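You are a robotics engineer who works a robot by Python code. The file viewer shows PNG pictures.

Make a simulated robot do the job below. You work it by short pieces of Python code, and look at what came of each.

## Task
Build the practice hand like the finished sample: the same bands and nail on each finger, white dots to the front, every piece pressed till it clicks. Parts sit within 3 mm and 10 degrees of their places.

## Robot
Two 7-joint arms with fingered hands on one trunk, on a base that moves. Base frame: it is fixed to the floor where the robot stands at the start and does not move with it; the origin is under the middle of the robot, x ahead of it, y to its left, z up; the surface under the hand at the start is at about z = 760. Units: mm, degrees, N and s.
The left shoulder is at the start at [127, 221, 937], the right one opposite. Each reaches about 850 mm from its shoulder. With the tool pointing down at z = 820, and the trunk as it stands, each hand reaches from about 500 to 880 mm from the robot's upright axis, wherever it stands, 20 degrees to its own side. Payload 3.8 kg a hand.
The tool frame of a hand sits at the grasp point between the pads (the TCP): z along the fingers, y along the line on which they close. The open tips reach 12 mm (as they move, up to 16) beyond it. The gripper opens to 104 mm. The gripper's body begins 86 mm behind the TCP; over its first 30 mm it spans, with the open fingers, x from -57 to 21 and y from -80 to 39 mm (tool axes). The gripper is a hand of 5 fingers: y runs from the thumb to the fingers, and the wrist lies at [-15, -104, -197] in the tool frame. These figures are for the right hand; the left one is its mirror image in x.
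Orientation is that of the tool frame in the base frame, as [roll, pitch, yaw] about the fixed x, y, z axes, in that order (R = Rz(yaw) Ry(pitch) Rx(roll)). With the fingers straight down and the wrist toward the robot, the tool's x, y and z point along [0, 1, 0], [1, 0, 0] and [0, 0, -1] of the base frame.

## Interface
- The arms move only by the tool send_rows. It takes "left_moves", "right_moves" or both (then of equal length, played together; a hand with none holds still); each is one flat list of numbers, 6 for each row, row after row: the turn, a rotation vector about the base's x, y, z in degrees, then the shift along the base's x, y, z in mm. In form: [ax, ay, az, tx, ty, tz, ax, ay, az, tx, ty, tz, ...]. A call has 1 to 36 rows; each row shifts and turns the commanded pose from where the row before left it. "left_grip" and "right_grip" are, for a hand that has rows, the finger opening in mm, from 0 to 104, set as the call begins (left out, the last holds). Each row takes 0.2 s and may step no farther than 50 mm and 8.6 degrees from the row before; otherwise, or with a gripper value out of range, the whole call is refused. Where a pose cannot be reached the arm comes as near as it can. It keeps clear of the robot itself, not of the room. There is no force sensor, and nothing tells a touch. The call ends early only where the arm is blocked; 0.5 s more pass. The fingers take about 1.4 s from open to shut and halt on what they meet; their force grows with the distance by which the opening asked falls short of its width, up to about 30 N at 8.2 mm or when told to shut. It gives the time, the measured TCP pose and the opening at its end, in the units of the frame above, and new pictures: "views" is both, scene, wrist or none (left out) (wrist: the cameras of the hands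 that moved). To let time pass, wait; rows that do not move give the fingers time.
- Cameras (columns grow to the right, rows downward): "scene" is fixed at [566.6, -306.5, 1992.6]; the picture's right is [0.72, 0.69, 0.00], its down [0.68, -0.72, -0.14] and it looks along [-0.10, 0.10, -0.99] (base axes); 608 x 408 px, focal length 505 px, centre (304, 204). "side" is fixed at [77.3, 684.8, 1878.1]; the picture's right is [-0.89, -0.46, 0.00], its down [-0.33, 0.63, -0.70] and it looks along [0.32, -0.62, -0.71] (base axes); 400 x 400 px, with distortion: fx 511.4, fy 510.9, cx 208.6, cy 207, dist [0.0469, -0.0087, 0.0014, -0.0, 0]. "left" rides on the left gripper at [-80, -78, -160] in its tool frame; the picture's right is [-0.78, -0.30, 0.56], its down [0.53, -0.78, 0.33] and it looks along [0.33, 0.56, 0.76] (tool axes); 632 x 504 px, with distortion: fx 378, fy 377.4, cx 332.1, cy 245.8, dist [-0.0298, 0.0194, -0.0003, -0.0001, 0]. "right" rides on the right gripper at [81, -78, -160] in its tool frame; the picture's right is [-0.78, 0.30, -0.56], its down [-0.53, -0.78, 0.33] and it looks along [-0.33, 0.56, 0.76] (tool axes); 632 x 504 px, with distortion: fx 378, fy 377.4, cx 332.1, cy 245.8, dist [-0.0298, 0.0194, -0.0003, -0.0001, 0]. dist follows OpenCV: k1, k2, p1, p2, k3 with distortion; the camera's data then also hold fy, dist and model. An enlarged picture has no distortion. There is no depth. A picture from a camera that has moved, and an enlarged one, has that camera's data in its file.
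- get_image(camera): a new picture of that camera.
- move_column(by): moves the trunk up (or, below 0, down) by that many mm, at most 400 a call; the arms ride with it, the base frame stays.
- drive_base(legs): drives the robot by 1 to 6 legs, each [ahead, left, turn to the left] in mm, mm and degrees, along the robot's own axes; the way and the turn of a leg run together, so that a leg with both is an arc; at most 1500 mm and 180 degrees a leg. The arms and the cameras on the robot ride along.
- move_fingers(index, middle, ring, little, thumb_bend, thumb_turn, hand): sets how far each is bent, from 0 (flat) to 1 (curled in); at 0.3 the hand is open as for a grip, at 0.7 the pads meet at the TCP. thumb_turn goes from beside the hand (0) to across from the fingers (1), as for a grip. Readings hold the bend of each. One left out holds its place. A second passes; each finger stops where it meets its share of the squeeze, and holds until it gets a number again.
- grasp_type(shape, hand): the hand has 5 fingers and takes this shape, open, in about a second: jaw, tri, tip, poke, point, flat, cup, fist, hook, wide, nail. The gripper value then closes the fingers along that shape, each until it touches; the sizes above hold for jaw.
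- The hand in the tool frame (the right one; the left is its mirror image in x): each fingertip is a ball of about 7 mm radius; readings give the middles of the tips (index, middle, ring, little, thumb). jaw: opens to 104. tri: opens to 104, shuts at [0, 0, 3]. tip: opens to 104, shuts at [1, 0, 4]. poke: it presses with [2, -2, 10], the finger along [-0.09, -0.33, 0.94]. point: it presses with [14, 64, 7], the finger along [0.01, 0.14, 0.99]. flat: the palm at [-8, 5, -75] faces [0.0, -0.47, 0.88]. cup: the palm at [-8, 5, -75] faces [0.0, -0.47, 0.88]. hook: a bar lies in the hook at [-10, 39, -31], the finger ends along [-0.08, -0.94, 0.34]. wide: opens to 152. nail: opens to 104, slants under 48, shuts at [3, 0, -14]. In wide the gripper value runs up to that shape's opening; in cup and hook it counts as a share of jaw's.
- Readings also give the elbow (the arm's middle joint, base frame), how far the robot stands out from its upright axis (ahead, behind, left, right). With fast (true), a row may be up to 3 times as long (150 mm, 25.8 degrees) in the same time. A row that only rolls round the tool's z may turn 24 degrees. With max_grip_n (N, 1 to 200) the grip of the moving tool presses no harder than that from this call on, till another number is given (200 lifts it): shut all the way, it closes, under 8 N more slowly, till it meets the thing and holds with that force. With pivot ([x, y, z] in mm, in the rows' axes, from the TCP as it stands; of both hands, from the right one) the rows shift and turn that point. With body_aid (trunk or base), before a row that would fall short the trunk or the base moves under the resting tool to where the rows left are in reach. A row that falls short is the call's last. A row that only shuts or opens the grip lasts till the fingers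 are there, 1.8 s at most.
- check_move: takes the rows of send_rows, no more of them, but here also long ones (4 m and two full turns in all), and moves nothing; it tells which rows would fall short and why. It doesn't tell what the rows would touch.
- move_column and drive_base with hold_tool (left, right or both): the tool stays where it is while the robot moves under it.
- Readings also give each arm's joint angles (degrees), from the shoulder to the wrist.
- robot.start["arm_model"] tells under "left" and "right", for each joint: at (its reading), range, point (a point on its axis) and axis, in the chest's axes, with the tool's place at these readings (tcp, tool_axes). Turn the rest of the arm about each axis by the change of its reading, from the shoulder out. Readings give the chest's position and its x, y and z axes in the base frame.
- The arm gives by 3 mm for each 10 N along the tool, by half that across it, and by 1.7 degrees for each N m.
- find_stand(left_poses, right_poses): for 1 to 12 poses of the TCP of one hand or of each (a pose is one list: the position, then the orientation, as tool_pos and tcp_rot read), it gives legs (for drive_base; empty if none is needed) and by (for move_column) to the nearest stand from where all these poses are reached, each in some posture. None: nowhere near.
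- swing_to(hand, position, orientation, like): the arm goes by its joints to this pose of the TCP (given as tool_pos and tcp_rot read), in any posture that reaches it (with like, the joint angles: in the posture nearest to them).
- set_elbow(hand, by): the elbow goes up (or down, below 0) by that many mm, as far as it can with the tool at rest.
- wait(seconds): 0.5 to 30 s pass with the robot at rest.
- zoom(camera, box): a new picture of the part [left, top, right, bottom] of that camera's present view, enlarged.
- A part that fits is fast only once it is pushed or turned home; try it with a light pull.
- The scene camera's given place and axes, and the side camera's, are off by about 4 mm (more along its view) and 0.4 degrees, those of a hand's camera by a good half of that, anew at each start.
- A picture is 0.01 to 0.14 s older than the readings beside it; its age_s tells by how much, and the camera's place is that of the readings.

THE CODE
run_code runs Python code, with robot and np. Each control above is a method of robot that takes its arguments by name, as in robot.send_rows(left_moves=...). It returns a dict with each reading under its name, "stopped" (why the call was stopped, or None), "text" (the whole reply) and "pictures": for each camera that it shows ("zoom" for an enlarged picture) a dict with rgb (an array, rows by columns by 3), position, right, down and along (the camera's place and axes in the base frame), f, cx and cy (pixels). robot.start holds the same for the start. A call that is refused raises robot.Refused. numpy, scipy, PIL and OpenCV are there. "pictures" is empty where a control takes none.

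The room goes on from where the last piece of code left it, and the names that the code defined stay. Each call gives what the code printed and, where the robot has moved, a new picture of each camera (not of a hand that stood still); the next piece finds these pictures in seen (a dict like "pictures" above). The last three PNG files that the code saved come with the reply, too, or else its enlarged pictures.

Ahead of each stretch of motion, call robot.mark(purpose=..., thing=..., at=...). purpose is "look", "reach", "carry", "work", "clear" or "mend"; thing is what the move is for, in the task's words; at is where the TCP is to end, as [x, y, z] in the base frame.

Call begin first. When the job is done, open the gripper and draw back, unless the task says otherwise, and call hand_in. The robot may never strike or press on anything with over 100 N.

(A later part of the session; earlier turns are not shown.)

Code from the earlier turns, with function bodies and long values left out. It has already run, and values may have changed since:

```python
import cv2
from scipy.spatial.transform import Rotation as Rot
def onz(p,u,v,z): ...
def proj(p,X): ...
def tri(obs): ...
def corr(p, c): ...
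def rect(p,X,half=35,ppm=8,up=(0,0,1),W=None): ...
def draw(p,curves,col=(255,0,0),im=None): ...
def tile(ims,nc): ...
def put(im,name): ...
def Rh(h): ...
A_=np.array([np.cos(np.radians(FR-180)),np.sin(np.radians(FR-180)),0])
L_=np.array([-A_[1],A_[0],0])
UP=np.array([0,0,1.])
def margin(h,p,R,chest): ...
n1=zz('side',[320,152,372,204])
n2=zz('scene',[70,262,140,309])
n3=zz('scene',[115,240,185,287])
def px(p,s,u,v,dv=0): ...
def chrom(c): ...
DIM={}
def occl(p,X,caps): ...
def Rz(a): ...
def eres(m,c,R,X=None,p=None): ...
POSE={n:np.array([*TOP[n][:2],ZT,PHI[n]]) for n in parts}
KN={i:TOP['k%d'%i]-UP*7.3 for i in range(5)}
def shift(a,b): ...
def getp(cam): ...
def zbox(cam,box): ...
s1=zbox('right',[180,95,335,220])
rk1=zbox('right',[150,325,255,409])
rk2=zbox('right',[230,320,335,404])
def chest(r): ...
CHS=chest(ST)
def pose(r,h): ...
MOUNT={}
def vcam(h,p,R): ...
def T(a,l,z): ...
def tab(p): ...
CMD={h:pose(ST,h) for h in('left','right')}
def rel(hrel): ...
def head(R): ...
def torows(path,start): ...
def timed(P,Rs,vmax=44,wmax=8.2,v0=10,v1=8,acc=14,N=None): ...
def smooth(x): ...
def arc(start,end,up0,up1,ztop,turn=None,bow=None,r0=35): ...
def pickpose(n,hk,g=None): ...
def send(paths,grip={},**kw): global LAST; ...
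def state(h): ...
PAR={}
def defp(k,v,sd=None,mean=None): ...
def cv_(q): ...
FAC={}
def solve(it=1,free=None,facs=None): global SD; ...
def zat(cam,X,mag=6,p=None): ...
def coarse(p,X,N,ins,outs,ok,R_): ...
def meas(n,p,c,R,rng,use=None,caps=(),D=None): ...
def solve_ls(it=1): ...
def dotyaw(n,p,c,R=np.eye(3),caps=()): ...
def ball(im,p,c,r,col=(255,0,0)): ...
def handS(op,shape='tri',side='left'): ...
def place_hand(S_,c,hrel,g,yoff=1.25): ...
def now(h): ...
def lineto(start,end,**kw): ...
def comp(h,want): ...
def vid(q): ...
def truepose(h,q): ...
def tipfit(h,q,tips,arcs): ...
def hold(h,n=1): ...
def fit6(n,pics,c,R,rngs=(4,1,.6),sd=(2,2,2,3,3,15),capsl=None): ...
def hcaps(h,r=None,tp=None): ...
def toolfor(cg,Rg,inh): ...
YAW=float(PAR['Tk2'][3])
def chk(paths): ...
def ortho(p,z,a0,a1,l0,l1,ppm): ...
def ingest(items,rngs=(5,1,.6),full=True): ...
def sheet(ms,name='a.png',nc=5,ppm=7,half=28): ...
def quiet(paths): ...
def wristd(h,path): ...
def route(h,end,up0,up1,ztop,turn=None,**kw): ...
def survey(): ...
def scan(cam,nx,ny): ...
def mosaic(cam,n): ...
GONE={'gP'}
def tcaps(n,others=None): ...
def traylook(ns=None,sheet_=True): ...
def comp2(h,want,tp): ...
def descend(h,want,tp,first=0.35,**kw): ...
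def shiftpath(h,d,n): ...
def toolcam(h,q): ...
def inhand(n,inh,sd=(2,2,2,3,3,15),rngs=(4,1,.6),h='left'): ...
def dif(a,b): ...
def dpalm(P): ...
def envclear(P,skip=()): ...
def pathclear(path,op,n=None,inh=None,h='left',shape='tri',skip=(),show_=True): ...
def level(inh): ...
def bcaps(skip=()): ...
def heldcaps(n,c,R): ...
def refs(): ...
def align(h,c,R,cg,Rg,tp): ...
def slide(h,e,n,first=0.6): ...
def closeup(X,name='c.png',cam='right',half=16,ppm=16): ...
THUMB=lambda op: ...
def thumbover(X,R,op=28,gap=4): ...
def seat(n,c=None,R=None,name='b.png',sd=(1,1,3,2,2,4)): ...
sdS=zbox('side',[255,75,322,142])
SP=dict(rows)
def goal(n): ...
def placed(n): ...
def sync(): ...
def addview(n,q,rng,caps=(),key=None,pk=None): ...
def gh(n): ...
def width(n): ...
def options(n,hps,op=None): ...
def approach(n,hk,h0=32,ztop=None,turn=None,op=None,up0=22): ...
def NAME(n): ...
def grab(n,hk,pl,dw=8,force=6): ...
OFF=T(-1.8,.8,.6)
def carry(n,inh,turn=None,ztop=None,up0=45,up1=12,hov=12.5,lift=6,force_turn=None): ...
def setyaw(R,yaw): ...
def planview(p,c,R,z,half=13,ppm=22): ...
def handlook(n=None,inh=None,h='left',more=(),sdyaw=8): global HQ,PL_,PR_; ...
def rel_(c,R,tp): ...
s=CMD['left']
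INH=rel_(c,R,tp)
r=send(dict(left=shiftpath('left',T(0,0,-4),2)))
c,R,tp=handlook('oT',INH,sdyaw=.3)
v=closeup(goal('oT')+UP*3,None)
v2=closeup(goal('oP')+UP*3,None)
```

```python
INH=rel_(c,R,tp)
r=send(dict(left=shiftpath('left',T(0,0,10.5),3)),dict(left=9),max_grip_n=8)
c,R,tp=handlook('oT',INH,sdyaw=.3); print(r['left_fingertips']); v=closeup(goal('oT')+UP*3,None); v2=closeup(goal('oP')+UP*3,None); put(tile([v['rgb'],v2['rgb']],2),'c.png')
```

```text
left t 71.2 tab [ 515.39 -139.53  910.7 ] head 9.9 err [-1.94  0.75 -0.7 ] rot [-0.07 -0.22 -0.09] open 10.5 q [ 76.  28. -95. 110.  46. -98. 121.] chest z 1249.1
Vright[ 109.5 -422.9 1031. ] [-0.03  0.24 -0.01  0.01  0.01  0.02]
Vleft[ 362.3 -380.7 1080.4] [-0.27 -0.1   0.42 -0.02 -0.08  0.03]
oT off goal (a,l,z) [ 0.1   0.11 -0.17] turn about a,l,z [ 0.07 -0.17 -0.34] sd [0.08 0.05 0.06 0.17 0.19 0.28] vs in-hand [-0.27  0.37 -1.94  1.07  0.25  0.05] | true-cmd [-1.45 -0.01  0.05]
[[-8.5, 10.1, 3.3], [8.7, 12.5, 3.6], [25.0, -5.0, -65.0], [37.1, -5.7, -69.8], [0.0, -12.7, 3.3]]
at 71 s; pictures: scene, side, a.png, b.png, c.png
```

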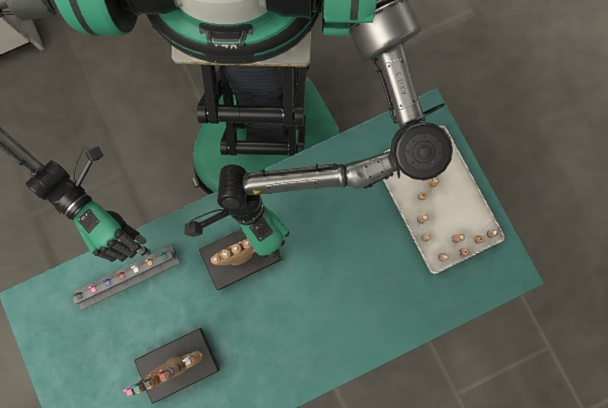

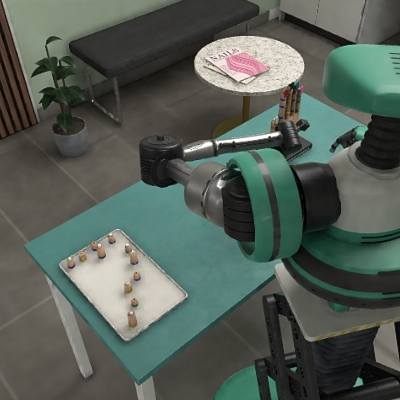

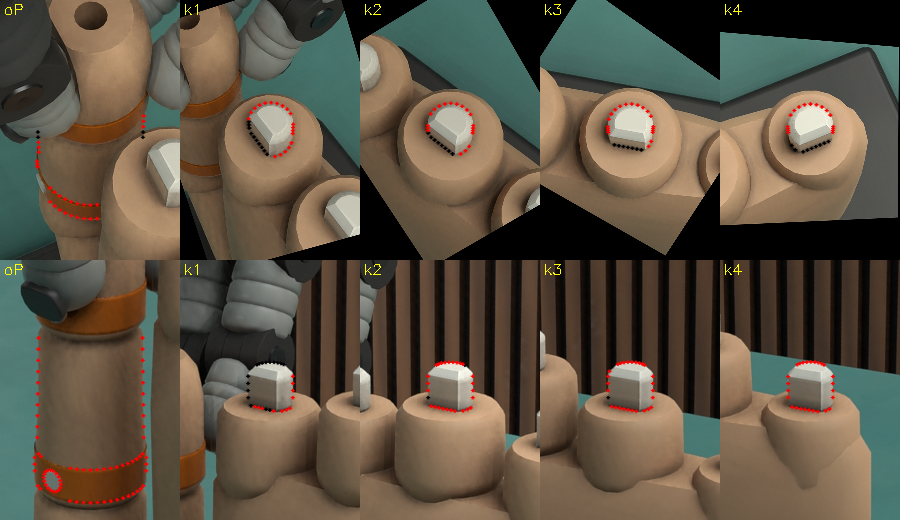

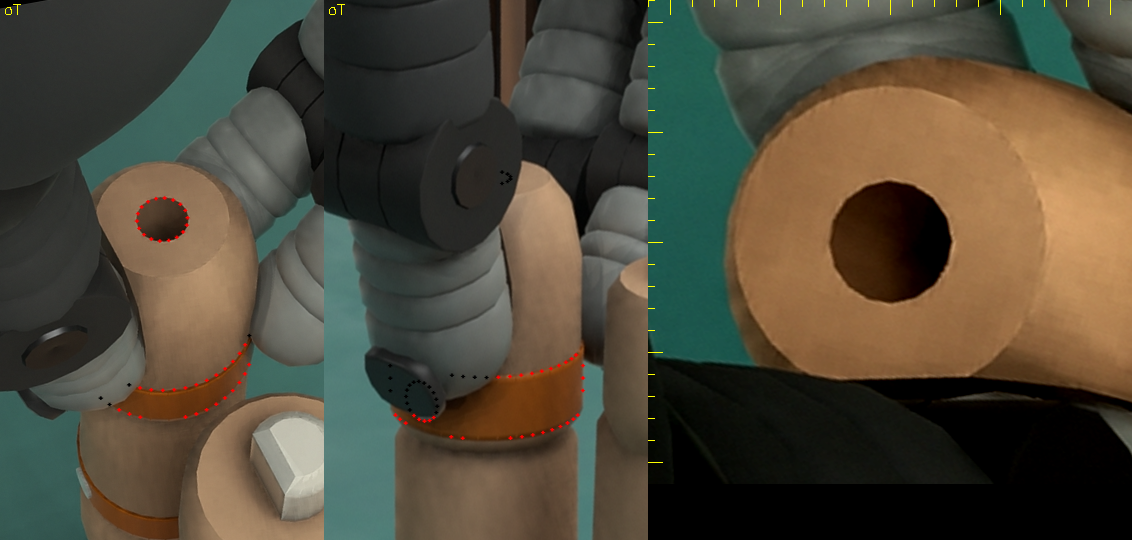

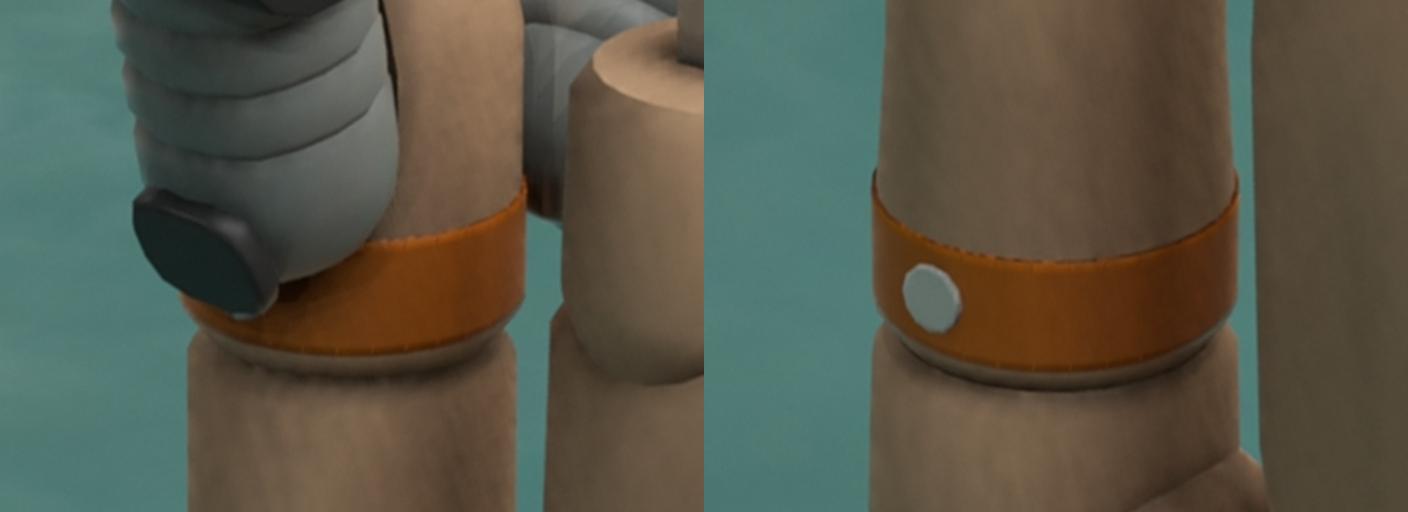

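```python
placed('oT'); print(PAR['BoP'][:3]-goal('oP'))
COV=np.zeros((120,120),bool)   # floor cells of 50 mm, a -2500..3500, l -3000..3000
def floorscan(cam,n=5,name='a.png',maxd=4500):
    hits=[];crops=[]
    for q in scan(cam,n,n):
        p=cv_(q) if cam in('scene','side') else corr(q,PAR[cam]); im=cv2.GaussianBlur(q['rgb'].astype(np.float32),(0,0),1.2); C=chrom(im); H,W=C.shape[:2]
        uu,vv=np.meshgrid(np.arange(W),np.arange(H)); d=((uu-p['cx'])/p['f'])[...,None]*p['right']+((vv-p['cy'])/p['f'])[...,None]*p['down']+p['along']
        t=np.where(d[...,2]<-0.05,-p['position'][2]/np.minimum(d[...,2],-.05),np.inf); X=p['position']+np.minimum(t,1e5)[...,None]*d; ok=t<maxd
        grey=(np.abs(C[...,0]-.018)<.022)&(np.abs(C[...,1]-.025)<.025)&(im.mean(-1)>45)&(im.mean(-1)<150)
        skin=((np.abs(C[...,0]-.1)<.045)&(np.abs(C[...,1]-.085)<.05)&(im.mean(-1)>45)&ok).astype(np.uint8)
        k,lab,st,ce=cv2.connectedComponentsWithStats(skin)
        for i in range(1,k):
            x,y,w,h,a=st[i]; u,v=int(ce[i][0]),int(ce[i][1]); 
            if not ok[v,u]: continue
            s=t[v,u]/p['f']
            if 60<a*s*s<2500 and max(w,h)*s<90:
                m=int(max(w,h)*.8)+6; win=np.s_[max(0,y-m):y+h+m,max(0,x-m):x+w+m]
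                if grey[win].mean()>.45:
                    hits.append(tab(X[v,u]).round()); crops.append(cv2.resize(q['rgb'][max(0,v-50):v+50,max(0,u-50):u+50],(200,200)))
        g=cv2.erode(grey.astype(np.uint8),np.ones((9,9)))>0; Y=X[g&ok][::7]
        if len(Y): 
            i=((Y@A_+2500)/50).astype(int); j=((Y@L_+3000)/50).astype(int); k=(i>=0)&(i<120)&(j>=0)&(j<120); COV[i[k],j[k]]=True
    print(cam,hits)
    if crops: put(tile(crops[:24],6),name)
for cam,nm in(('left','a.png'),('side','b.png'),('scene','c.png')): floorscan(cam,4,nm)
def covmap(name='d.png'):
    im=cv2.resize((COV[::-1,::-1]*200).astype(np.uint8),None,fx=6,fy=6,interpolation=cv2.INTER_NEAREST); im=np.dstack([im]*3)
    f=lambda a,l:(int((3000-l)*.12),int((3500-a)*.12)); cv2.rectangle(im,f(890,420),f(355,-770),(255,0,0),1); cv2.circle(im,f(120,10),38,(0,255,0),1); put(im,name)
covmap()
```

```text
[-0.05  0.05 -0.08]
left []
side []
scene [array([ 310., -619.,    0.]), array([ 699., -793.,    0.]), array([ 733., -731.,    0.]), array([ 732., -783.,    0.])]
at 71 s; pictures: c.png, d.png
```

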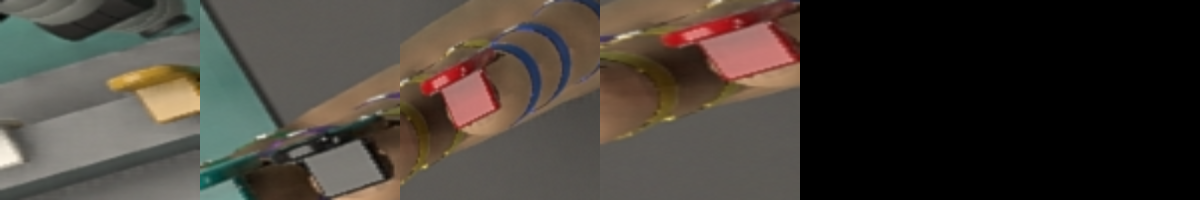

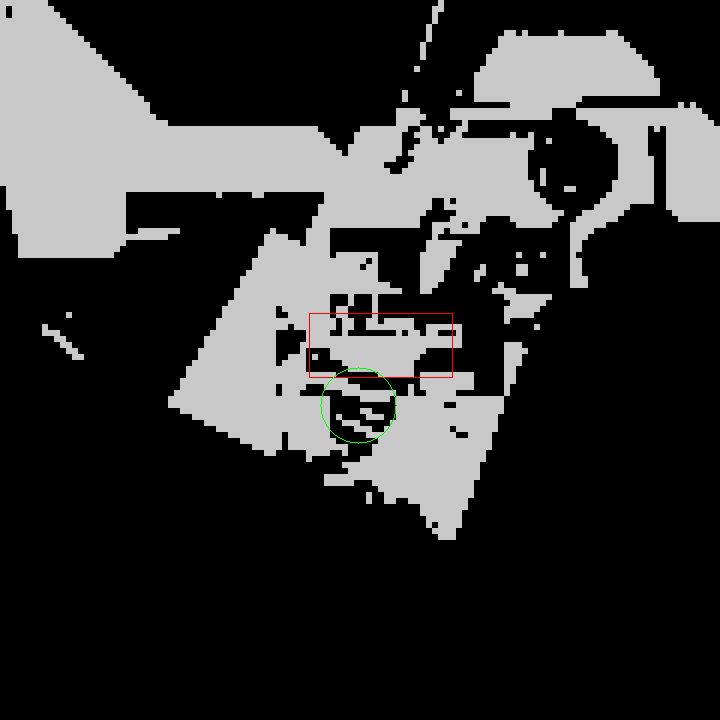

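```python
NB={}
for n,sc,sd in (('black',px(cv_(n2),1.5,117,454),(925,132)),('pink',px(cv_(n2),1.5,305,367),(797,221)),('blue',px(cv_(n2),1.5,491,279),(667,315)),('red',px(cv_(n2),1.5,675,192),(534,409)),('white',px(cv_(n2),1.5,858,105),(399,506)),('gold',px(cv_(n3),1.5,455,917,612),(260,605))):
    X,e=tri([sc,px(cv_(n1),2.5,*sd)]); NB[n]=X; print(n,tab(X),e)
NB['teal']=onz(*px(cv_(n3),1.5,637,830,612),NB['gold'][2])
NG=dict(xb=-4.5,yb=4.5,zb=3.0,x0=6.5,x1=9.0,yp=6.5,z0=-13.,z1=12.,rc=5.,rpg=2.4,lpg=6.)
def nailcurves(c,R,g=None):
    g=g or NG; o=[]
    for z in(0,g['zb']): o.append(np.array([[g['x0'],-g['yb'],z],[g['xb'],-g['yb'],z],[g['xb'],g['yb'],z],[g['x0'],g['yb'],z]]))
    rc=g['rc']; pts=[]
    for cy,cz,a0 in((g['yp']-rc,g['z1']-rc,0),(-g['yp']+rc,g['z1']-rc,90),(-g['yp']+rc,g['z0']+rc,180),(g['yp']-rc,g['z0']+rc,270)):
        pts+=[[cy+rc*np.cos(a),cz+rc*np.sin(a)] for a in np.radians(np.linspace(a0,a0+90,7))]
    pts=np.array(pts+pts[:1])
    for x in(g['x0'],g['x1']): o.append(np.c_[np.full(len(pts),x),pts])
    return [a@R.T+c for a in o]
def nshow(p,c,R,half=20,ppm=14,W=16,up=(0,0,1),extra=()):
    v=rect(p,c+R@[3,0,0],half,ppm,W=W,up=up); return draw(v,nailcurves(c,R)+list(extra),(0,0,255))
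cw=NB['white']+A_*0.8-UP*3
sT=SP['oT']+UP*DIM['oT']['L']; sB=SP['bT']+UP*DIM['bT']['L']
put(tile([nshow(cv_(q),c,Rz(YAW)) for q,c in((n1,cw),(n2,cw),(rk1,cw),(s1,sT),(sdS,sT),(s1,sB))],3),'a.png')
```

```text
black [ 442.43 -585.15  798.09] [0.58, 0.58]
pink [ 442.75 -548.91  798.58] [0.33, 0.33]
blue [ 442.77 -512.89  798.49] [0.25, 0.25]
red [ 442.91 -476.97  798.73] [0.23, 0.23]
white [ 442.93 -441.18  798.75] [0.22, 0.22]
gold [ 443.05 -405.27  798.78] [0.24, 0.24]
at 71 s; pictures: a.png
```

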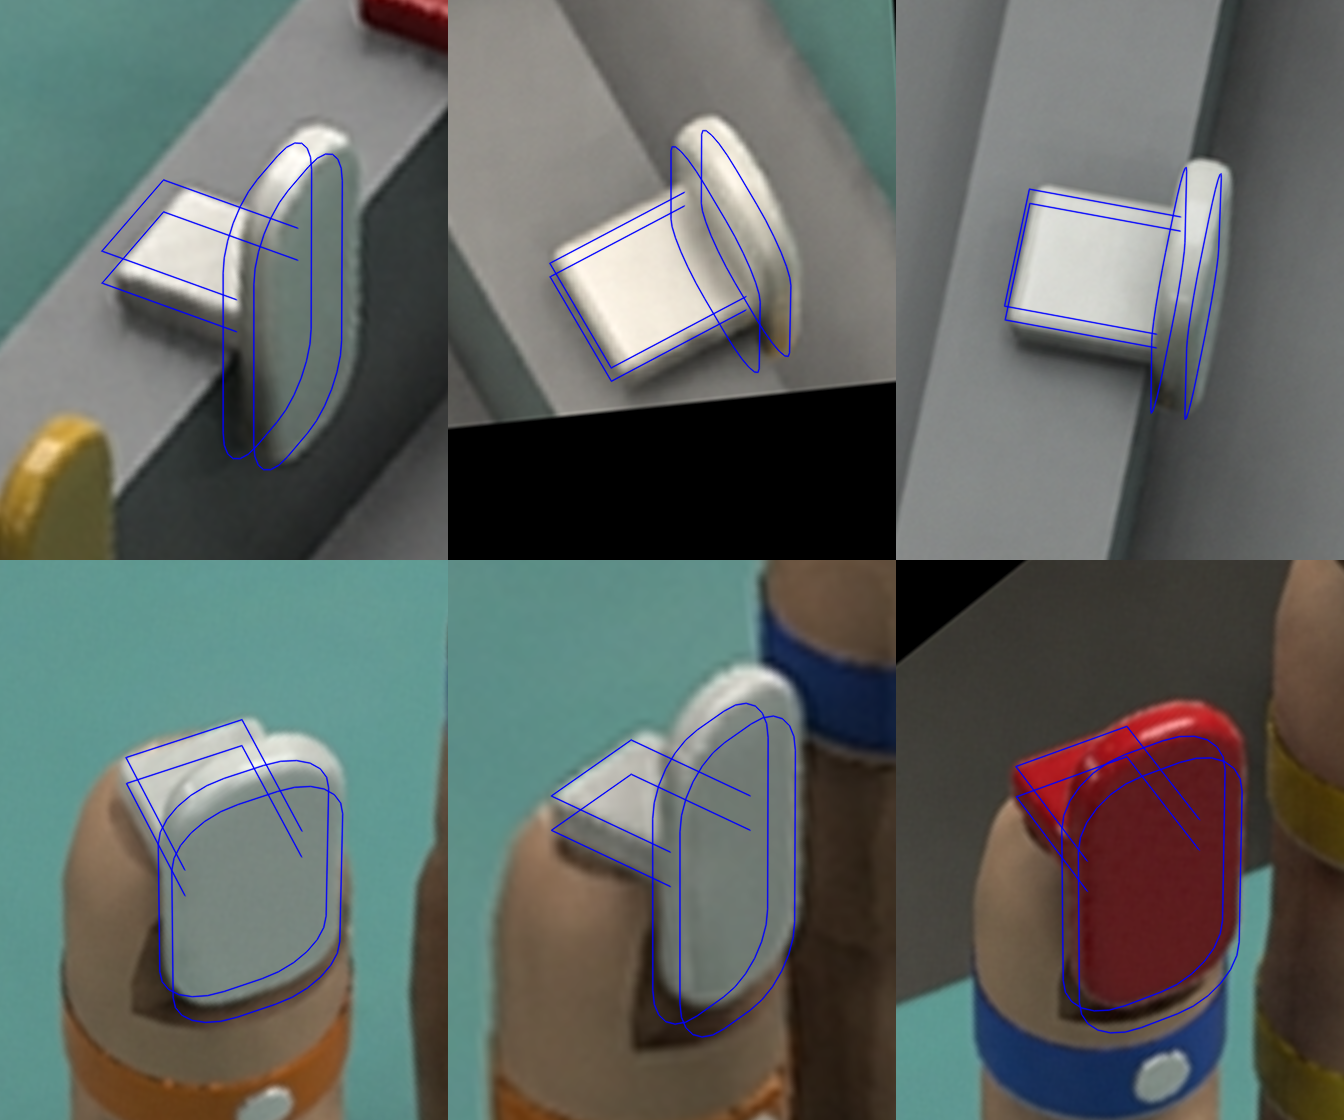

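```python
NG.update(yb=5.,x1=9.3,z0=-11.,z1=15.,rc=6.3,rb=3.5)
def nailcurves(c,R,g=None):
    g=g or NG; o=[]
    for z in(0,g['zb']): o.append(np.array([[g['x0'],-g['yb'],z],[g['xb'],-g['yb'],z],[g['xb'],g['yb'],z],[g['x0'],g['yb'],z]]))
    pts=[]
    for sy,zz_,rc,a0 in((1,g['z1']-g['rc'],g['rc'],0),(-1,g['z1']-g['rc'],g['rc'],90),(-1,g['z0']+g['rb'],g['rb'],180),(1,g['z0']+g['rb'],g['rb'],270)):
        pts+=[[sy*(g['yp']-rc)+rc*np.cos(a),zz_+rc*np.sin(a)] for a in np.radians(np.linspace(a0,a0+90,7))]
    pts=np.array(pts+pts[:1])
    for x in(g['x0'],g['x1']): o.append(np.c_[np.full(len(pts),x),pts])
    return [a@R.T+c for a in o]
def ngoal(f): return goal(f+'T')+UP*DIM[f+'T']['L']
def lookposes(keys,azs,dists,zcs,ctr):
    out=[]
    for az in azs:
      for dist in dists:
        for zc in zcs:
          for hd_ in range(-150,-20,10):
            for tl in range(0,55,10):
              for rl in(-20,-10,0,10):
                R=rel(hd_)@Rot.from_euler('xy',[-tl,rl],degrees=True).as_matrix()
                c=T(ctr[0]-dist*np.cos(np.radians(az)),ctr[1]+dist*np.sin(np.radians(az)),zc); p=c-R@MOUNT['left'][0]
                uv=proj(vcam('left',p,R),keys); uv[:,0]=664-uv[:,0]
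                if uv[:,0].min()<55 or uv[:,1].min()<20 or uv[:,1].max()>440: continue
                if ((uv[:,0]>280)&(uv[:,1]>165)).any() or uv[:,0].max()>500: continue
                Sx=handS(26); Pw=Sx[:,:3]@R.T+p; cl=min(np.hypot(*(Pw[:,:2]-KN[i][:2]).T).min() for i in range(5))
                if cl<115: continue
                out.append((tl+abs(rl)+abs(hd_+45)/3,az,dist,zc,hd_,tl,rl,cl,Pw[:,2].min(),p,R))
    out.sort(key=lambda c:c[0]); return out
keys=np.array([ngoal('o')+UP*35,ngoal('o')-UP*60,KN[4],KN[2]+UP*8])
cs=lookposes(keys,(80,90,100),(260,300),(980,1020),(514,-140))
for c in cs[:10]: print(np.round(c[:9]),tab(c[9]),margin('left',c[9],c[10],CHS).max().round())
```

```text
[  25.   80.  260. 1020.  -90.   10.    0.  127.  871.] [549.75  11.9  876.81] 27.0
[  25.   80.  300. 1020.  -90.   10.    0.  165.  871.] [542.81  51.3  876.81] 25.0
[  28.   80.  260. 1020. -100.    0.   10.  129.  872.] [561.03  20.9  877.37] 25.0
[  28.   80.  300. 1020. -100.    0.   10.  166.  872.] [554.08  60.29 877.37] 22.0
[  28.   80.  300. 1020. -100.   10.    0.  149.  871.] [523.49  38.83 876.81] 26.0
[  28.   90.  260. 1020. -100.   10.    0.  127.  871.] [575.59   3.39 876.81] 38.0
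[  28.   90.  300. 1020. -100.   10.    0.  165.  871.] [575.59  43.39 876.81] 37.0
[  32.   80.  260. 1020.  -80.   20.    0.  132.  888.] [570.65   4.6  897.07] 26.0
[  32.   80.  300. 1020.  -80.   20.    0.  167.  888.] [563.7   44.   897.07] 24.0
[  32.   90.  260. 1020. -110.    0.   10.  129.  872.] [588.25  10.29 877.37] 35.0
at 71 s; pictures: none, as the robot has not moved
```

```python
LOOK=cs[0][9:11]
NP={n:np.r_[NB[n]+A_*0.4-UP*3,YAW] for n in NB}
def nailgrip(c,yaw,zc=10.6):
    R=Rh(yaw-180); return c+Rz(yaw)@[7.9,0,zc+3.3],R
OFFR=T(-.3,.8,.5)
gw=nailgrip(NP['white'][:3],YAW); hovr=(gw[0]+UP*28-OFFR,gw[1])
robot.mark(purpose='clear',thing='orange tip piece',at=[float(x) for x in LOOK[0]])
r=send(dict(left=hold('left')),dict(left=26),max_grip_n=6)
pl_=timed(*arc(CMD['left'],(LOOK[0]-OFF,LOOK[1]),30,0,0),v0=8); pathclear(pl_,26,skip=())
pr_=timed(*arc(CMD['right'],hovr,0,20,0),N=len(pl_)); print(len(pl_),[tab(p[0]).round() for p in pr_][::2]); assert chk(dict(left=pl_,right=pr_))
robot.mark(purpose='reach',thing='white nail',at=[float(x) for x in gw[0]])
r=send(dict(left=pl_,right=pr_),dict(right=16)); print(r['right_fingertips'])
```

```text
left t 72.7 tab [ 514.82 -140.28  912.3 ] head 9.9 err [-2.51 -0.    0.9 ] rot [-0.06 -0.32 -0.09] open 24.2 q [ 76.  28. -95. 110.  46. -98. 121.] chest z 1249.2
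hand clearance -1.2 to oT at row 0 of 16; 
16 [array([ 429., -371.,  946.]), array([ 431., -389.,  946.]), array([ 433., -411.,  940.]), array([ 434., -427.,  925.]), array([ 435., -436.,  905.]), array([ 436., -440.,  884.]), array([ 436., -442.,  861.]), array([ 436., -442.,  843.])]
left t 76.4 tab [550.14  10.11 874.8 ] head -89.9 err [-1.41 -0.99 -1.41] rot [-0.1 -0.1  0.1] open 24.2 q [  77.   78. -108.  116.  112.  -21.  -53.] chest z 1254.3
right t 76.4 tab [ 434.48 -442.27  838.8 ] head -0.2 err [-1.25 -0.32  1.65] rot [-0.   -0.2  -0.05] open 16.4 q [-68. 133.  22. 100.   8.  -8. 101.] chest z 1254.3
[[0.0, 14.4, 3.6], [-8.7, -3.4, -46.6], [-24.2, -6.9, -56.2], [-36.6, -7.8, -62.2], [0.3, -16.5, 2.7]]
at 76 s; pictures: scene, right, left, side
```

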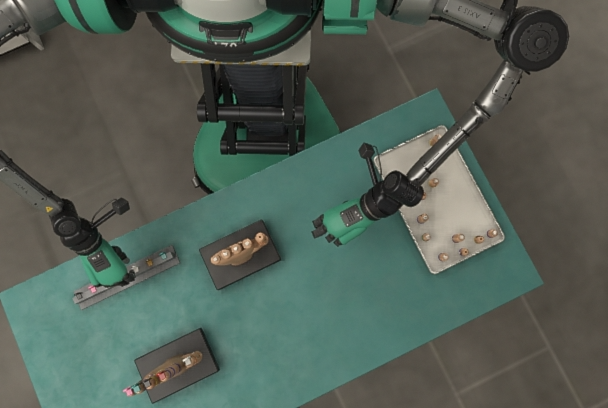

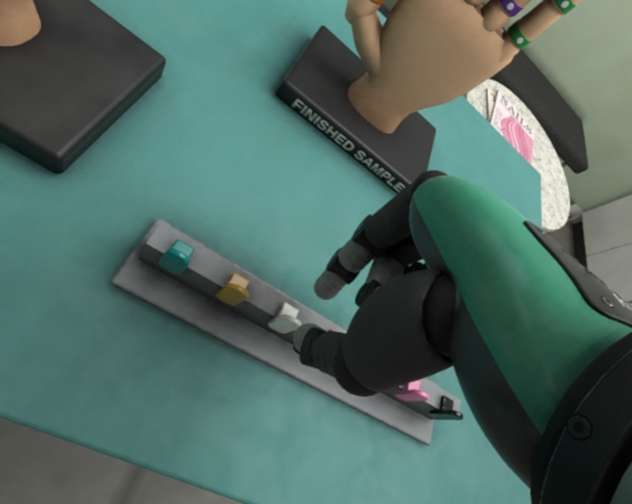

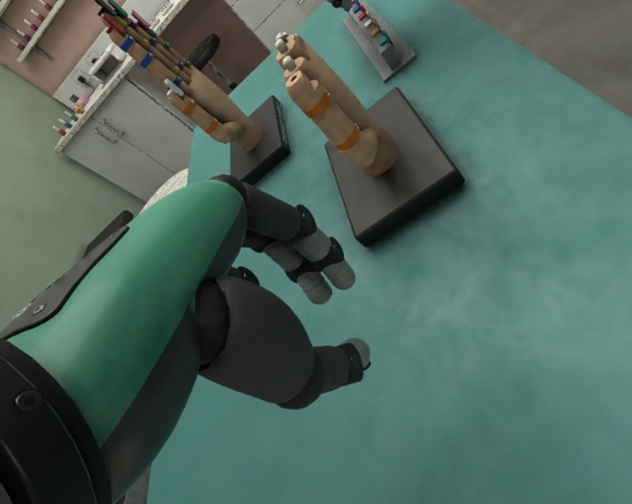

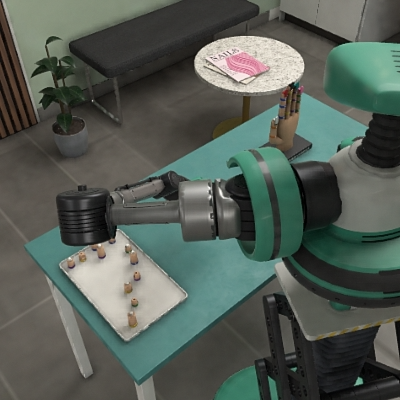

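```python
PL_=getp('left'); PR_=getp('right')
it=[(k,zat('left',POSE[k][:3]+UP*(DIM[k]['L']*.5+3),p=PL_,mag=5.5),bcaps((k,'oT','oP','k0')) if k[0]=='o' else bcaps((k,))) for k in('oP','oT','k1','k2')]
ms=ingest(it); sheet(ms,'b.png',ppm=8); print([ (k,tab(POSE[k][:3]-goal(k)),POSE[k][3].round(1)) for k in('oP','oT')])
qn={n:zat('right',NP[n][:3]+[0,0,2],p=PR_) for n in('white','gold','teal','black')}; qs=zat('left',NP['white'][:3],p=PL_)
put(tile([nshow(cv_(qn[n]),NP[n][:3],Rz(YAW)) for n in qn]+[nshow(cv_(qs),NP[n][:3],Rz(YAW)) for n in('white','teal')],3),'a.png')
```

```text
Vleft[ 479.7  -57.7 1020.1] [0.49 0.01 0.11 0.   0.01 0.01]
[('oP', array([-0.06,  0.03, -0.1 ]), np.float64(157.9)), ('oT', array([-0.2 ,  0.52,  0.16]), np.float64(159.6))]
at 76 s; pictures: b.png, a.png
```

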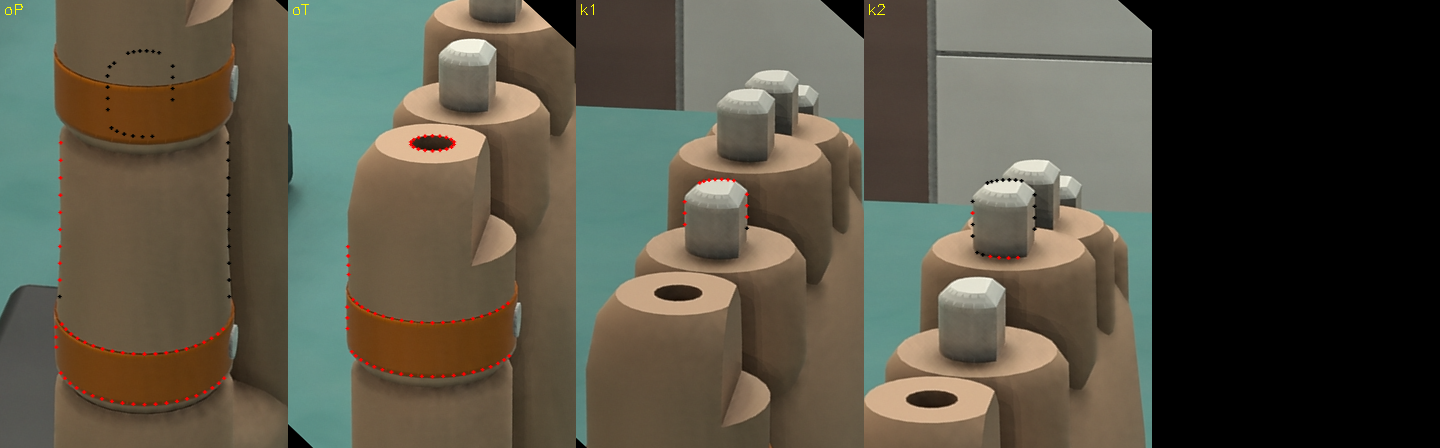

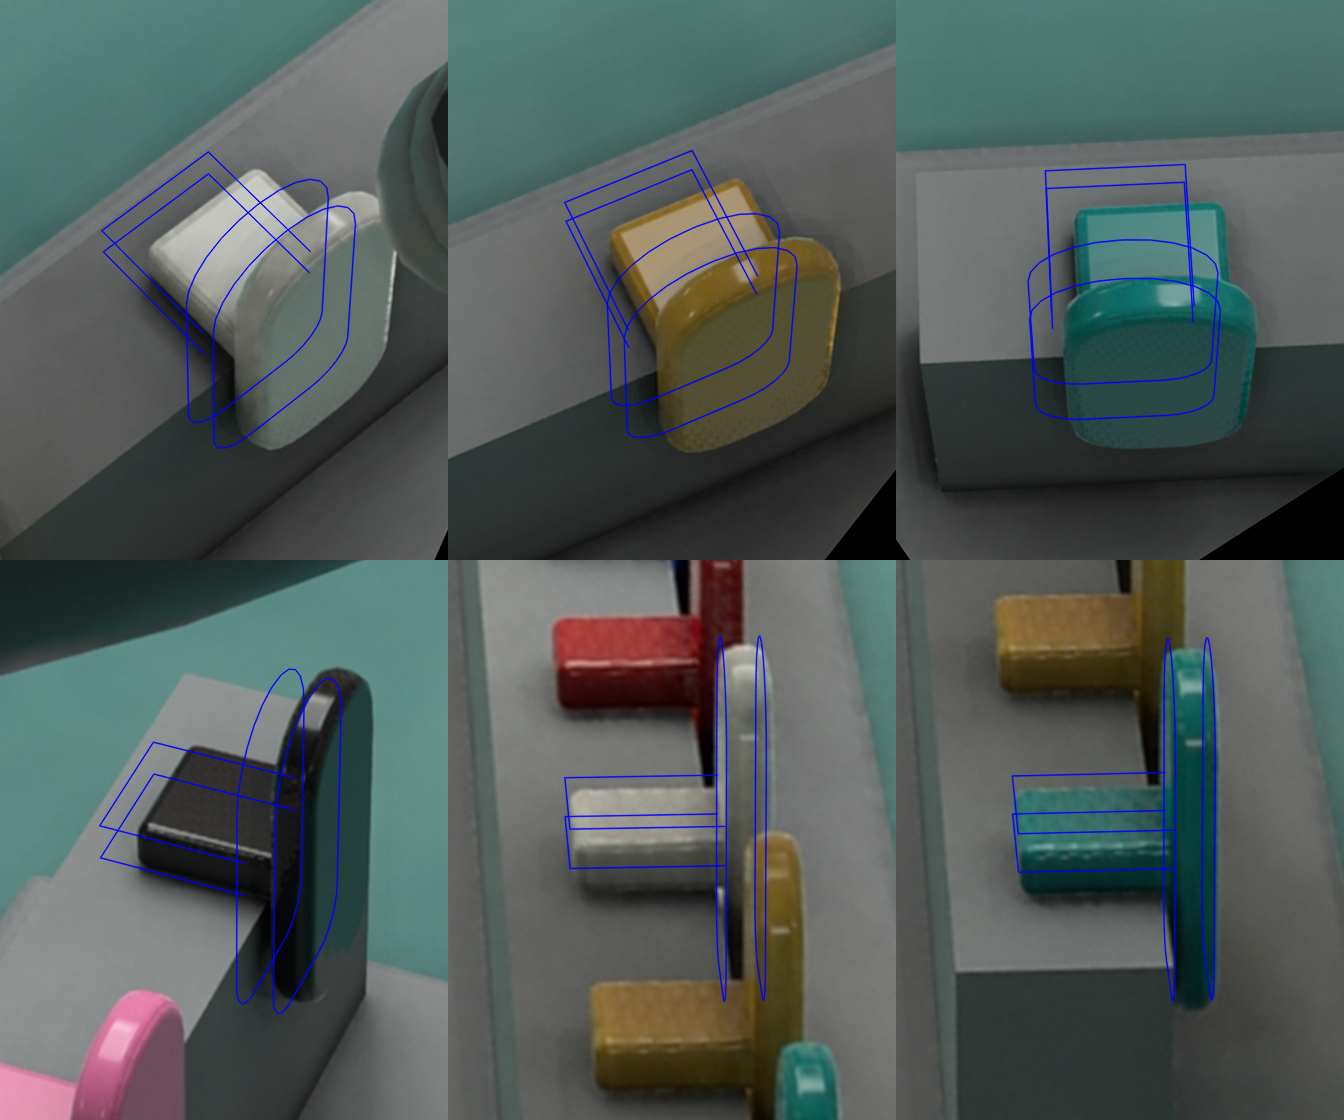

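```python
from scipy.spatial import ConvexHull
from matplotlib.path import Path as MPath
NK=['xb','yb','zb','x1','yp','z0','z1','rc','rb']; NG.update(zb=3.4,x1=9.5)
_u=np.array([[np.cos(a)*np.cos(b),np.sin(a)*np.cos(b),np.sin(b)] for a in np.arange(0,6.28,np.pi/6) for b in(-1.05,-.52,0,.52,1.05)]+[[0,0,1],[0,0,-1]])
def nailpts(g):
    ro=0.6; core=np.array([[x,y,z] for x in(g['xb']+ro,g['x0']+1) for y in(-g['yb']+ro,g['yb']-ro) for z in(ro,g['zb']-ro)]); blk=(core[:,None]+ro*_u).reshape(-1,3)
    ro=0.9; pts=[]
    for sy,zz_,rc,a0 in((1,g['z1']-g['rc'],g['rc'],0),(-1,g['z1']-g['rc'],g['rc'],90),(-1,g['z0']+g['rb'],g['rb'],180),(1,g['z0']+g['rb'],g['rb'],270)):
        pts+=[[x,sy*(g['yp']-rc)+(rc-ro)*np.cos(a),zz_+(rc-ro)*np.sin(a)] for a in np.radians(np.linspace(a0,a0+90,6)) for x in(g['x0']+ro,g['x1']-ro)]
    pl=(np.array(pts)[:,None]+ro*_u).reshape(-1,3)
    pg=np.array([[r*np.cos(a),r*np.sin(a),z] for a in np.arange(0,6.28,np.pi/12) for r,z in((g['rpg'],0.5),(g['rpg'],-g['lpg']+g.get('cpg',.8)),(g['rpg']-g.get('cpg',.8),-g['lpg']))])
    return [blk,pl,pg]
def nmeas(p,c,R,rng,caps=(),peg=False,step=1.0):
    PT=nailpts(NG)[:3 if peg else 2]; ppm=p['f']/np.linalg.norm(c-p['position']); UV=[proj(p,P@R.T+c) for P in PT]; HU=[ConvexHull(u).vertices for u in UV]; I=[];D=[];off=0;tag=[]
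    for k,(uv,h) in enumerate(zip(UV,HU)):
        a,b=h,np.roll(h,-1); e=uv[b]-uv[a]; ln=np.linalg.norm(e,axis=1); s=np.r_[0,np.cumsum(ln)]
        for t in np.arange(0,s[-1],step*ppm*(.6 if k==2 else 1)):
            j=min(np.searchsorted(s,t,'right')-1,len(a)-1); f=(t-s[j])/ln[j]; x=uv[a[j]]+f*e[j]; d=np.array([e[j,1],-e[j,0]])/ln[j]
            if any(MPath(UV[m][HU[m]]).contains_point(x+d*o*ppm) for m in range(len(PT)) if m!=k for o in(0,.5)): continue
            I.append((off+a[j],off+b[j],f)); D.append(d); tag.append(k)
        off+=len(uv)
    I=np.array(I); ia,ib,fr=I[:,0].astype(int),I[:,1].astype(int),I[:,2:3]
    def XX(g): P=np.concatenate(nailpts(g)[:len(PT)]); return P[ia]*(1-fr)+P[ib]*fr
    X=XX(NG); d=np.array(D); Xw=X@R.T+c; uv=proj(p,Xw); H,W=p['rgb'].shape[:2]; ok=(uv[:,0]>10)&(uv[:,0]<W-10)&(uv[:,1]>10)&(uv[:,1]<H-10)
    if len(caps): ok&=occl(p,Xw,caps)
    im=cv2.GaussianBlur(np.sqrt(p['rgb'].astype(np.float32)+10),(0,0),max(.9,.09*ppm)); gx=cv2.Sobel(im,cv2.CV_32F,1,0)/8; gy=cv2.Sobel(im,cv2.CV_32F,0,1)/8
    def resp(P,dd):
        P=P.astype(np.float32); return np.linalg.norm(cv2.remap(gx,P[...,0],P[...,1],cv2.INTER_LINEAR)*dd[...,:1]+cv2.remap(gy,P[...,0],P[...,1],cv2.INTER_LINEAR)*dd[...,1:],axis=-1)
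    if rng>2:
        g=np.arange(-rng,rng+.01,.2)*ppm; S_=np.stack(np.meshgrid(g,g),-1).reshape(-1,2); sc=np.sqrt(resp(uv[ok][:,None]+S_[None],d[ok][:,None])).sum(0); uv=uv+S_[sc.argmax()]; rng=.6
    s=np.arange(-rng*ppm,rng*ppm,.25); r=resp(uv[:,None]+s[None,:,None]*d[:,None],d[:,None]); k=(r*np.exp(-.5*(s/(rng*ppm))**2)).argmax(1); pk=r[np.arange(len(k)),k]
    Wt=np.where(ok&(k>0)&(k<len(s)-1),np.clip(pk/.2,0,1),0); Wt[Wt<.3]=0
    return dict(p=p,X=X,XX=XX,M=uv+s[k][:,None]*d,d=d,W=Wt,ppm=ppm,ok=ok,tag=np.array(tag))
def nplot(m,c,R,half=20,ppm=14,W=16,up=(0,0,1),extra=()):
    v=rect(m['p'],c+R@[3,0,0],half,ppm,W=W,up=up); im=draw(v,extra,(255,255,0))
    for X,ok,w in zip(m['X']@R.T+c,m['ok'],m['W']):
        if ok: cv2.circle(im,tuple(np.round(proj(v,X)*16).astype(int)),22,(0,0,255) if w>0 else (255,0,255),-1,cv2.LINE_AA,4)
    return im
defp('N',[NG[k] for k in NK],.7)
for n in NP: defp('N'+n,NP[n],[5,5,5,4])
def addnail(n,q,rng,caps=()):
    x=PAR['N'+n]; m=nmeas(cv_(q),x[:3],Rz(x[3]),rng,caps); J=np.array([(m['XX']({**NG,k:NG[k]+.01})-m['X'])/.01 for k in NK]); N0=PAR['N'].copy(); v=vid(q); qq={k:a for k,a in q.items() if k!='rgb'}
    def f(x,g,c,*w): return eres(m,x[:3],Rz(x[3]),m['X']+np.tensordot(g-N0,J,1),corr(qq,c+(w[0] if w else 0)))
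    if (m['W']>0).sum()>8: FAC['N'+n,q['cam'],v,id(q)]=(['N'+n,'N',q['cam']]+([v] if v else []),f,True)
    return m
def nsync():
    NG.update(dict(zip(NK,PAR['N'])))
    for n in NP: NP[n]=PAR['N'+n]
def ncaps(n): return [(NP[k][:3]+Rz(YAW)@[8,0,z],6.5) for k in NP if k!=n and k not in GONE for z in(-5,2,9)]
qs2=zat('left',NP['white'][:3],p=PL_)
NV=[(n,qn[n],hcaps('right')) for n in('white','gold','teal','black')]+[('teal',qs,())]+[(n,rk1,()) for n in('teal','gold','white')]+[(n,rk2,()) for n in('red','blue','pink','black')]+[(n,n1,()) for n in('gold','white','red','blue','pink')]+[(n,n2,()) for n in('white','red','blue','pink','black')]+[(n,n3,()) for n in('gold','teal')]
for k,rng in enumerate((4.5,2.5,.8,.6)):
    ms=[addnail(n,q,rng,cp) for n,q,cp in NV]
    print(solve(1,facs={kk:(a,f,r and not(k<2 and kk[0][0]=='N')) for kk,(a,f,r) in FAC.items()})); nsync()
print({k:round(float(v),2) for k,v in NG.items()})
for n in NP: print(n,tab(NP[n][:3]),NP[n][3].round(1))
print(PAR['right'],PAR[vid(PR_)],[tab(KN[i]) for i in(0,4)])
put(tile([nplot(m,NP[n][:3],Rz(NP[n][3]),20,8) for m,(n,q,cp) in zip(ms,NV)],6),'a.png')
```

```text
Traceback (most recent call last):
  File "code79", line 3, in <module>
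    from matplotlib.path import Path as MPath
ModuleNotFoundError: No module named 'matplotlib'
at 76 s; pictures: none, as the robot has not moved
```

```python
from scipy.spatial import ConvexHull
NK=['xb','yb','zb','x1','yp','z0','z1','rc','rb']; NG.update(zb=3.4,x1=9.5)
_u=np.array([[np.cos(a)*np.cos(b),np.sin(a)*np.cos(b),np.sin(b)] for a in np.arange(0,6.28,np.pi/6) for b in(-1.05,-.52,0,.52,1.05)]+[[0,0,1],[0,0,-1]])
def nailpts(g):
    ro=0.6; core=np.array([[x,y,z] for x in(g['xb']+ro,g['x0']+1) for y in(-g['yb']+ro,g['yb']-ro) for z in(ro,g['zb']-ro)]); blk=(core[:,None]+ro*_u).reshape(-1,3)
    ro=0.9; pts=[]
    for sy,zz_,rc,a0 in((1,g['z1']-g['rc'],g['rc'],0),(-1,g['z1']-g['rc'],g['rc'],90),(-1,g['z0']+g['rb'],g['rb'],180),(1,g['z0']+g['rb'],g['rb'],270)):
        pts+=[[x,sy*(g['yp']-rc)+(rc-ro)*np.cos(a),zz_+(rc-ro)*np.sin(a)] for a in np.radians(np.linspace(a0,a0+90,6)) for x in(g['x0']+ro,g['x1']-ro)]
    pl=(np.array(pts)[:,None]+ro*_u).reshape(-1,3)
    pg=np.array([[r*np.cos(a)+g.get('xpg',0),r*np.sin(a),z] for a in np.arange(0,6.28,np.pi/12) for r,z in((g['rpg'],0.5),(g['rpg'],-g['lpg']+g.get('cpg',.8)),(g['rpg']-g.get('cpg',.8),-g['lpg']))])
    return [blk,pl,pg]
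def nmeas(p,c,R,rng,caps=(),peg=False,step=1.0):
    PT=nailpts(NG)[:3 if peg else 2]; ppm=p['f']/np.linalg.norm(c-p['position']); UV=[proj(p,P@R.T+c) for P in PT]; HU=[ConvexHull(u).vertices for u in UV]; I=[];D=[];off=0;tag=[]
    PG=[u[h].astype(np.float32) for u,h in zip(UV,HU)]
    for k,(uv,h) in enumerate(zip(UV,HU)):
        a,b=h,np.roll(h,-1); e=uv[b]-uv[a]; ln=np.linalg.norm(e,axis=1); s=np.r_[0,np.cumsum(ln)]
        for t in np.arange(0,s[-1],step*ppm*(.6 if k==2 else 1)):
            j=min(np.searchsorted(s,t,'right')-1,len(a)-1); f=(t-s[j])/ln[j]; x=uv[a[j]]+f*e[j]; d=np.array([e[j,1],-e[j,0]])/ln[j]
            if any(cv2.pointPolygonTest(PG[m],tuple(map(float,x+d*o*ppm)),False)>0 for m in range(len(PT)) if m!=k for o in(0,.5)): continue
            I.append((off+a[j],off+b[j],f)); D.append(d); tag.append(k)
        off+=len(uv)
    I=np.array(I); ia,ib,fr=I[:,0].astype(int),I[:,1].astype(int),I[:,2:3]
    def XX(g): P=np.concatenate(nailpts(g)[:len(PT)]); return P[ia]*(1-fr)+P[ib]*fr
    X=XX(NG); d=np.array(D); Xw=X@R.T+c; uv=proj(p,Xw); H,W=p['rgb'].shape[:2]; ok=(uv[:,0]>10)&(uv[:,0]<W-10)&(uv[:,1]>10)&(uv[:,1]<H-10)
    if len(caps): ok&=occl(p,Xw,caps)
    im=cv2.GaussianBlur(np.sqrt(p['rgb'].astype(np.float32)+10),(0,0),max(.9,.09*ppm)); gx=cv2.Sobel(im,cv2.CV_32F,1,0)/8; gy=cv2.Sobel(im,cv2.CV_32F,0,1)/8
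    def resp(P,dd):
        P=P.astype(np.float32); return np.linalg.norm(cv2.remap(gx,P[...,0],P[...,1],cv2.INTER_LINEAR)*dd[...,:1]+cv2.remap(gy,P[...,0],P[...,1],cv2.INTER_LINEAR)*dd[...,1:],axis=-1)
    if rng>2 and ok.sum()>3:
        g=np.arange(-rng,rng+.01,.2)*ppm; S_=np.stack(np.meshgrid(g,g),-1).reshape(-1,2); sc=np.sqrt(resp(uv[ok][:,None]+S_[None],d[ok][:,None])).sum(0); uv=uv+S_[sc.argmax()]; rng=.6
    s=np.arange(-rng*ppm,rng*ppm,.25); r=resp(uv[:,None]+s[None,:,None]*d[:,None],d[:,None]); k=(r*np.exp(-.5*(s/(rng*ppm))**2)).argmax(1); pk=r[np.arange(len(k)),k]
    Wt=np.where(ok&(k>0)&(k<len(s)-1),np.clip(pk/.2,0,1),0); Wt[Wt<.3]=0
    return dict(p=p,X=X,XX=XX,M=uv+s[k][:,None]*d,d=d,W=Wt,ppm=ppm,ok=ok,tag=np.array(tag))
def nplot(m,c,R,half=20,ppm=14,W=16,up=(0,0,1),extra=()):
    v=rect(m['p'],c+R@[3,0,0],half,ppm,W=W,up=up); im=draw(v,extra,(255,255,0))
    for X,ok,w in zip(m['X']@R.T+c,m['ok'],m['W']):
        if ok: cv2.circle(im,tuple(np.round(proj(v,X)*16).astype(int)),22,(0,0,255) if w>0 else (255,0,255),-1,cv2.LINE_AA,4)
    return im
defp('N',[NG[k] for k in NK],.7)
for n in NP: defp('N'+n,NP[n],[5,5,5,4])
def addnail(n,q,rng,caps=()):
    x=PAR['N'+n]; m=nmeas(cv_(q),x[:3],Rz(x[3]),rng,caps); J=np.array([(m['XX']({**NG,k:NG[k]+.01})-m['X'])/.01 for k in NK]); N0=PAR['N'].copy(); v=vid(q); qq={k:a for k,a in q.items() if k!='rgb'}
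    def f(x,g,c,*w): return eres(m,x[:3],Rz(x[3]),m['X']+np.tensordot(g-N0,J,1),corr(qq,c+(w[0] if w else 0)))
    if (m['W']>0).sum()>8: FAC['N'+n,q['cam'],v,id(q)]=(['N'+n,'N',q['cam']]+([v] if v else []),f,True)
    return m
def nsync():
    NG.update(dict(zip(NK,PAR['N'])))
    for n in NP: NP[n]=PAR['N'+n]
NV=[(n,qn[n],hcaps('right')) for n in('white','gold','teal','black')]+[('teal',qs,())]+[(n,rk1,()) for n in('teal','gold','white')]+[(n,rk2,()) for n in('red','blue','pink','black')]+[(n,n1,()) for n in('gold','white','red','blue','pink')]+[(n,n2,()) for n in('white','red','blue','pink','black')]+[(n,n3,()) for n in('gold','teal')]
for k,rng in enumerate((4.5,2.5,.8,.6)):
    ms=[addnail(n,q,rng,cp) for n,q,cp in NV]
    print(solve(1,facs={kk:(a,f,r and not(k<2 and kk[0][0]=='N')) for kk,(a,f,r) in FAC.items()})); nsync()
print({k:round(float(v),2) for k,v in NG.items()})
for n in NP: print(n,tab(NP[n][:3]),NP[n][3].round(1))
print(PAR['right'],PAR[vid(PR_)],[tab(KN[i]) for i in(0,4)])
put(tile([nplot(m,NP[n][:3],Rz(NP[n][3]),20,8) for m,(n,q,cp) in zip(ms,NV)],6),'a.png')
```

```text
0.38214118455648816
0.3809834947123306
0.371453048555046
0.36362836784257946
{'xb': -4.08, 'yb': 4.71, 'zb': 4.28, 'x0': 6.5, 'x1': 9.6, 'yp': 6.57, 'z0': -10.35, 'z1': 16.07, 'rc': 6.32, 'rpg': 2.4, 'lpg': 6.0, 'rb': 4.88}
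black [ 442.58 -585.98  794.18] 158.6
pink [ 442.49 -550.01  794.18] 158.0
blue [ 442.79 -514.21  794.16] 158.4
red [ 442.87 -478.17  794.16] 158.1
white [ 442.79 -441.99  794.46] 158.3
gold [ 442.93 -405.96  794.03] 159.0
teal [ 443.15 -369.94  793.59] 159.3
[ 1.93  1.53 -1.45 -0.29 -0.11 -0.07] [-0.66 -1.62 -0.63  0.11  0.03  0.05] [array([ 513.94, -140.22,  858.22]), array([ 513.57, -245.67,  910.23])]
at 76 s; pictures: a.png
```

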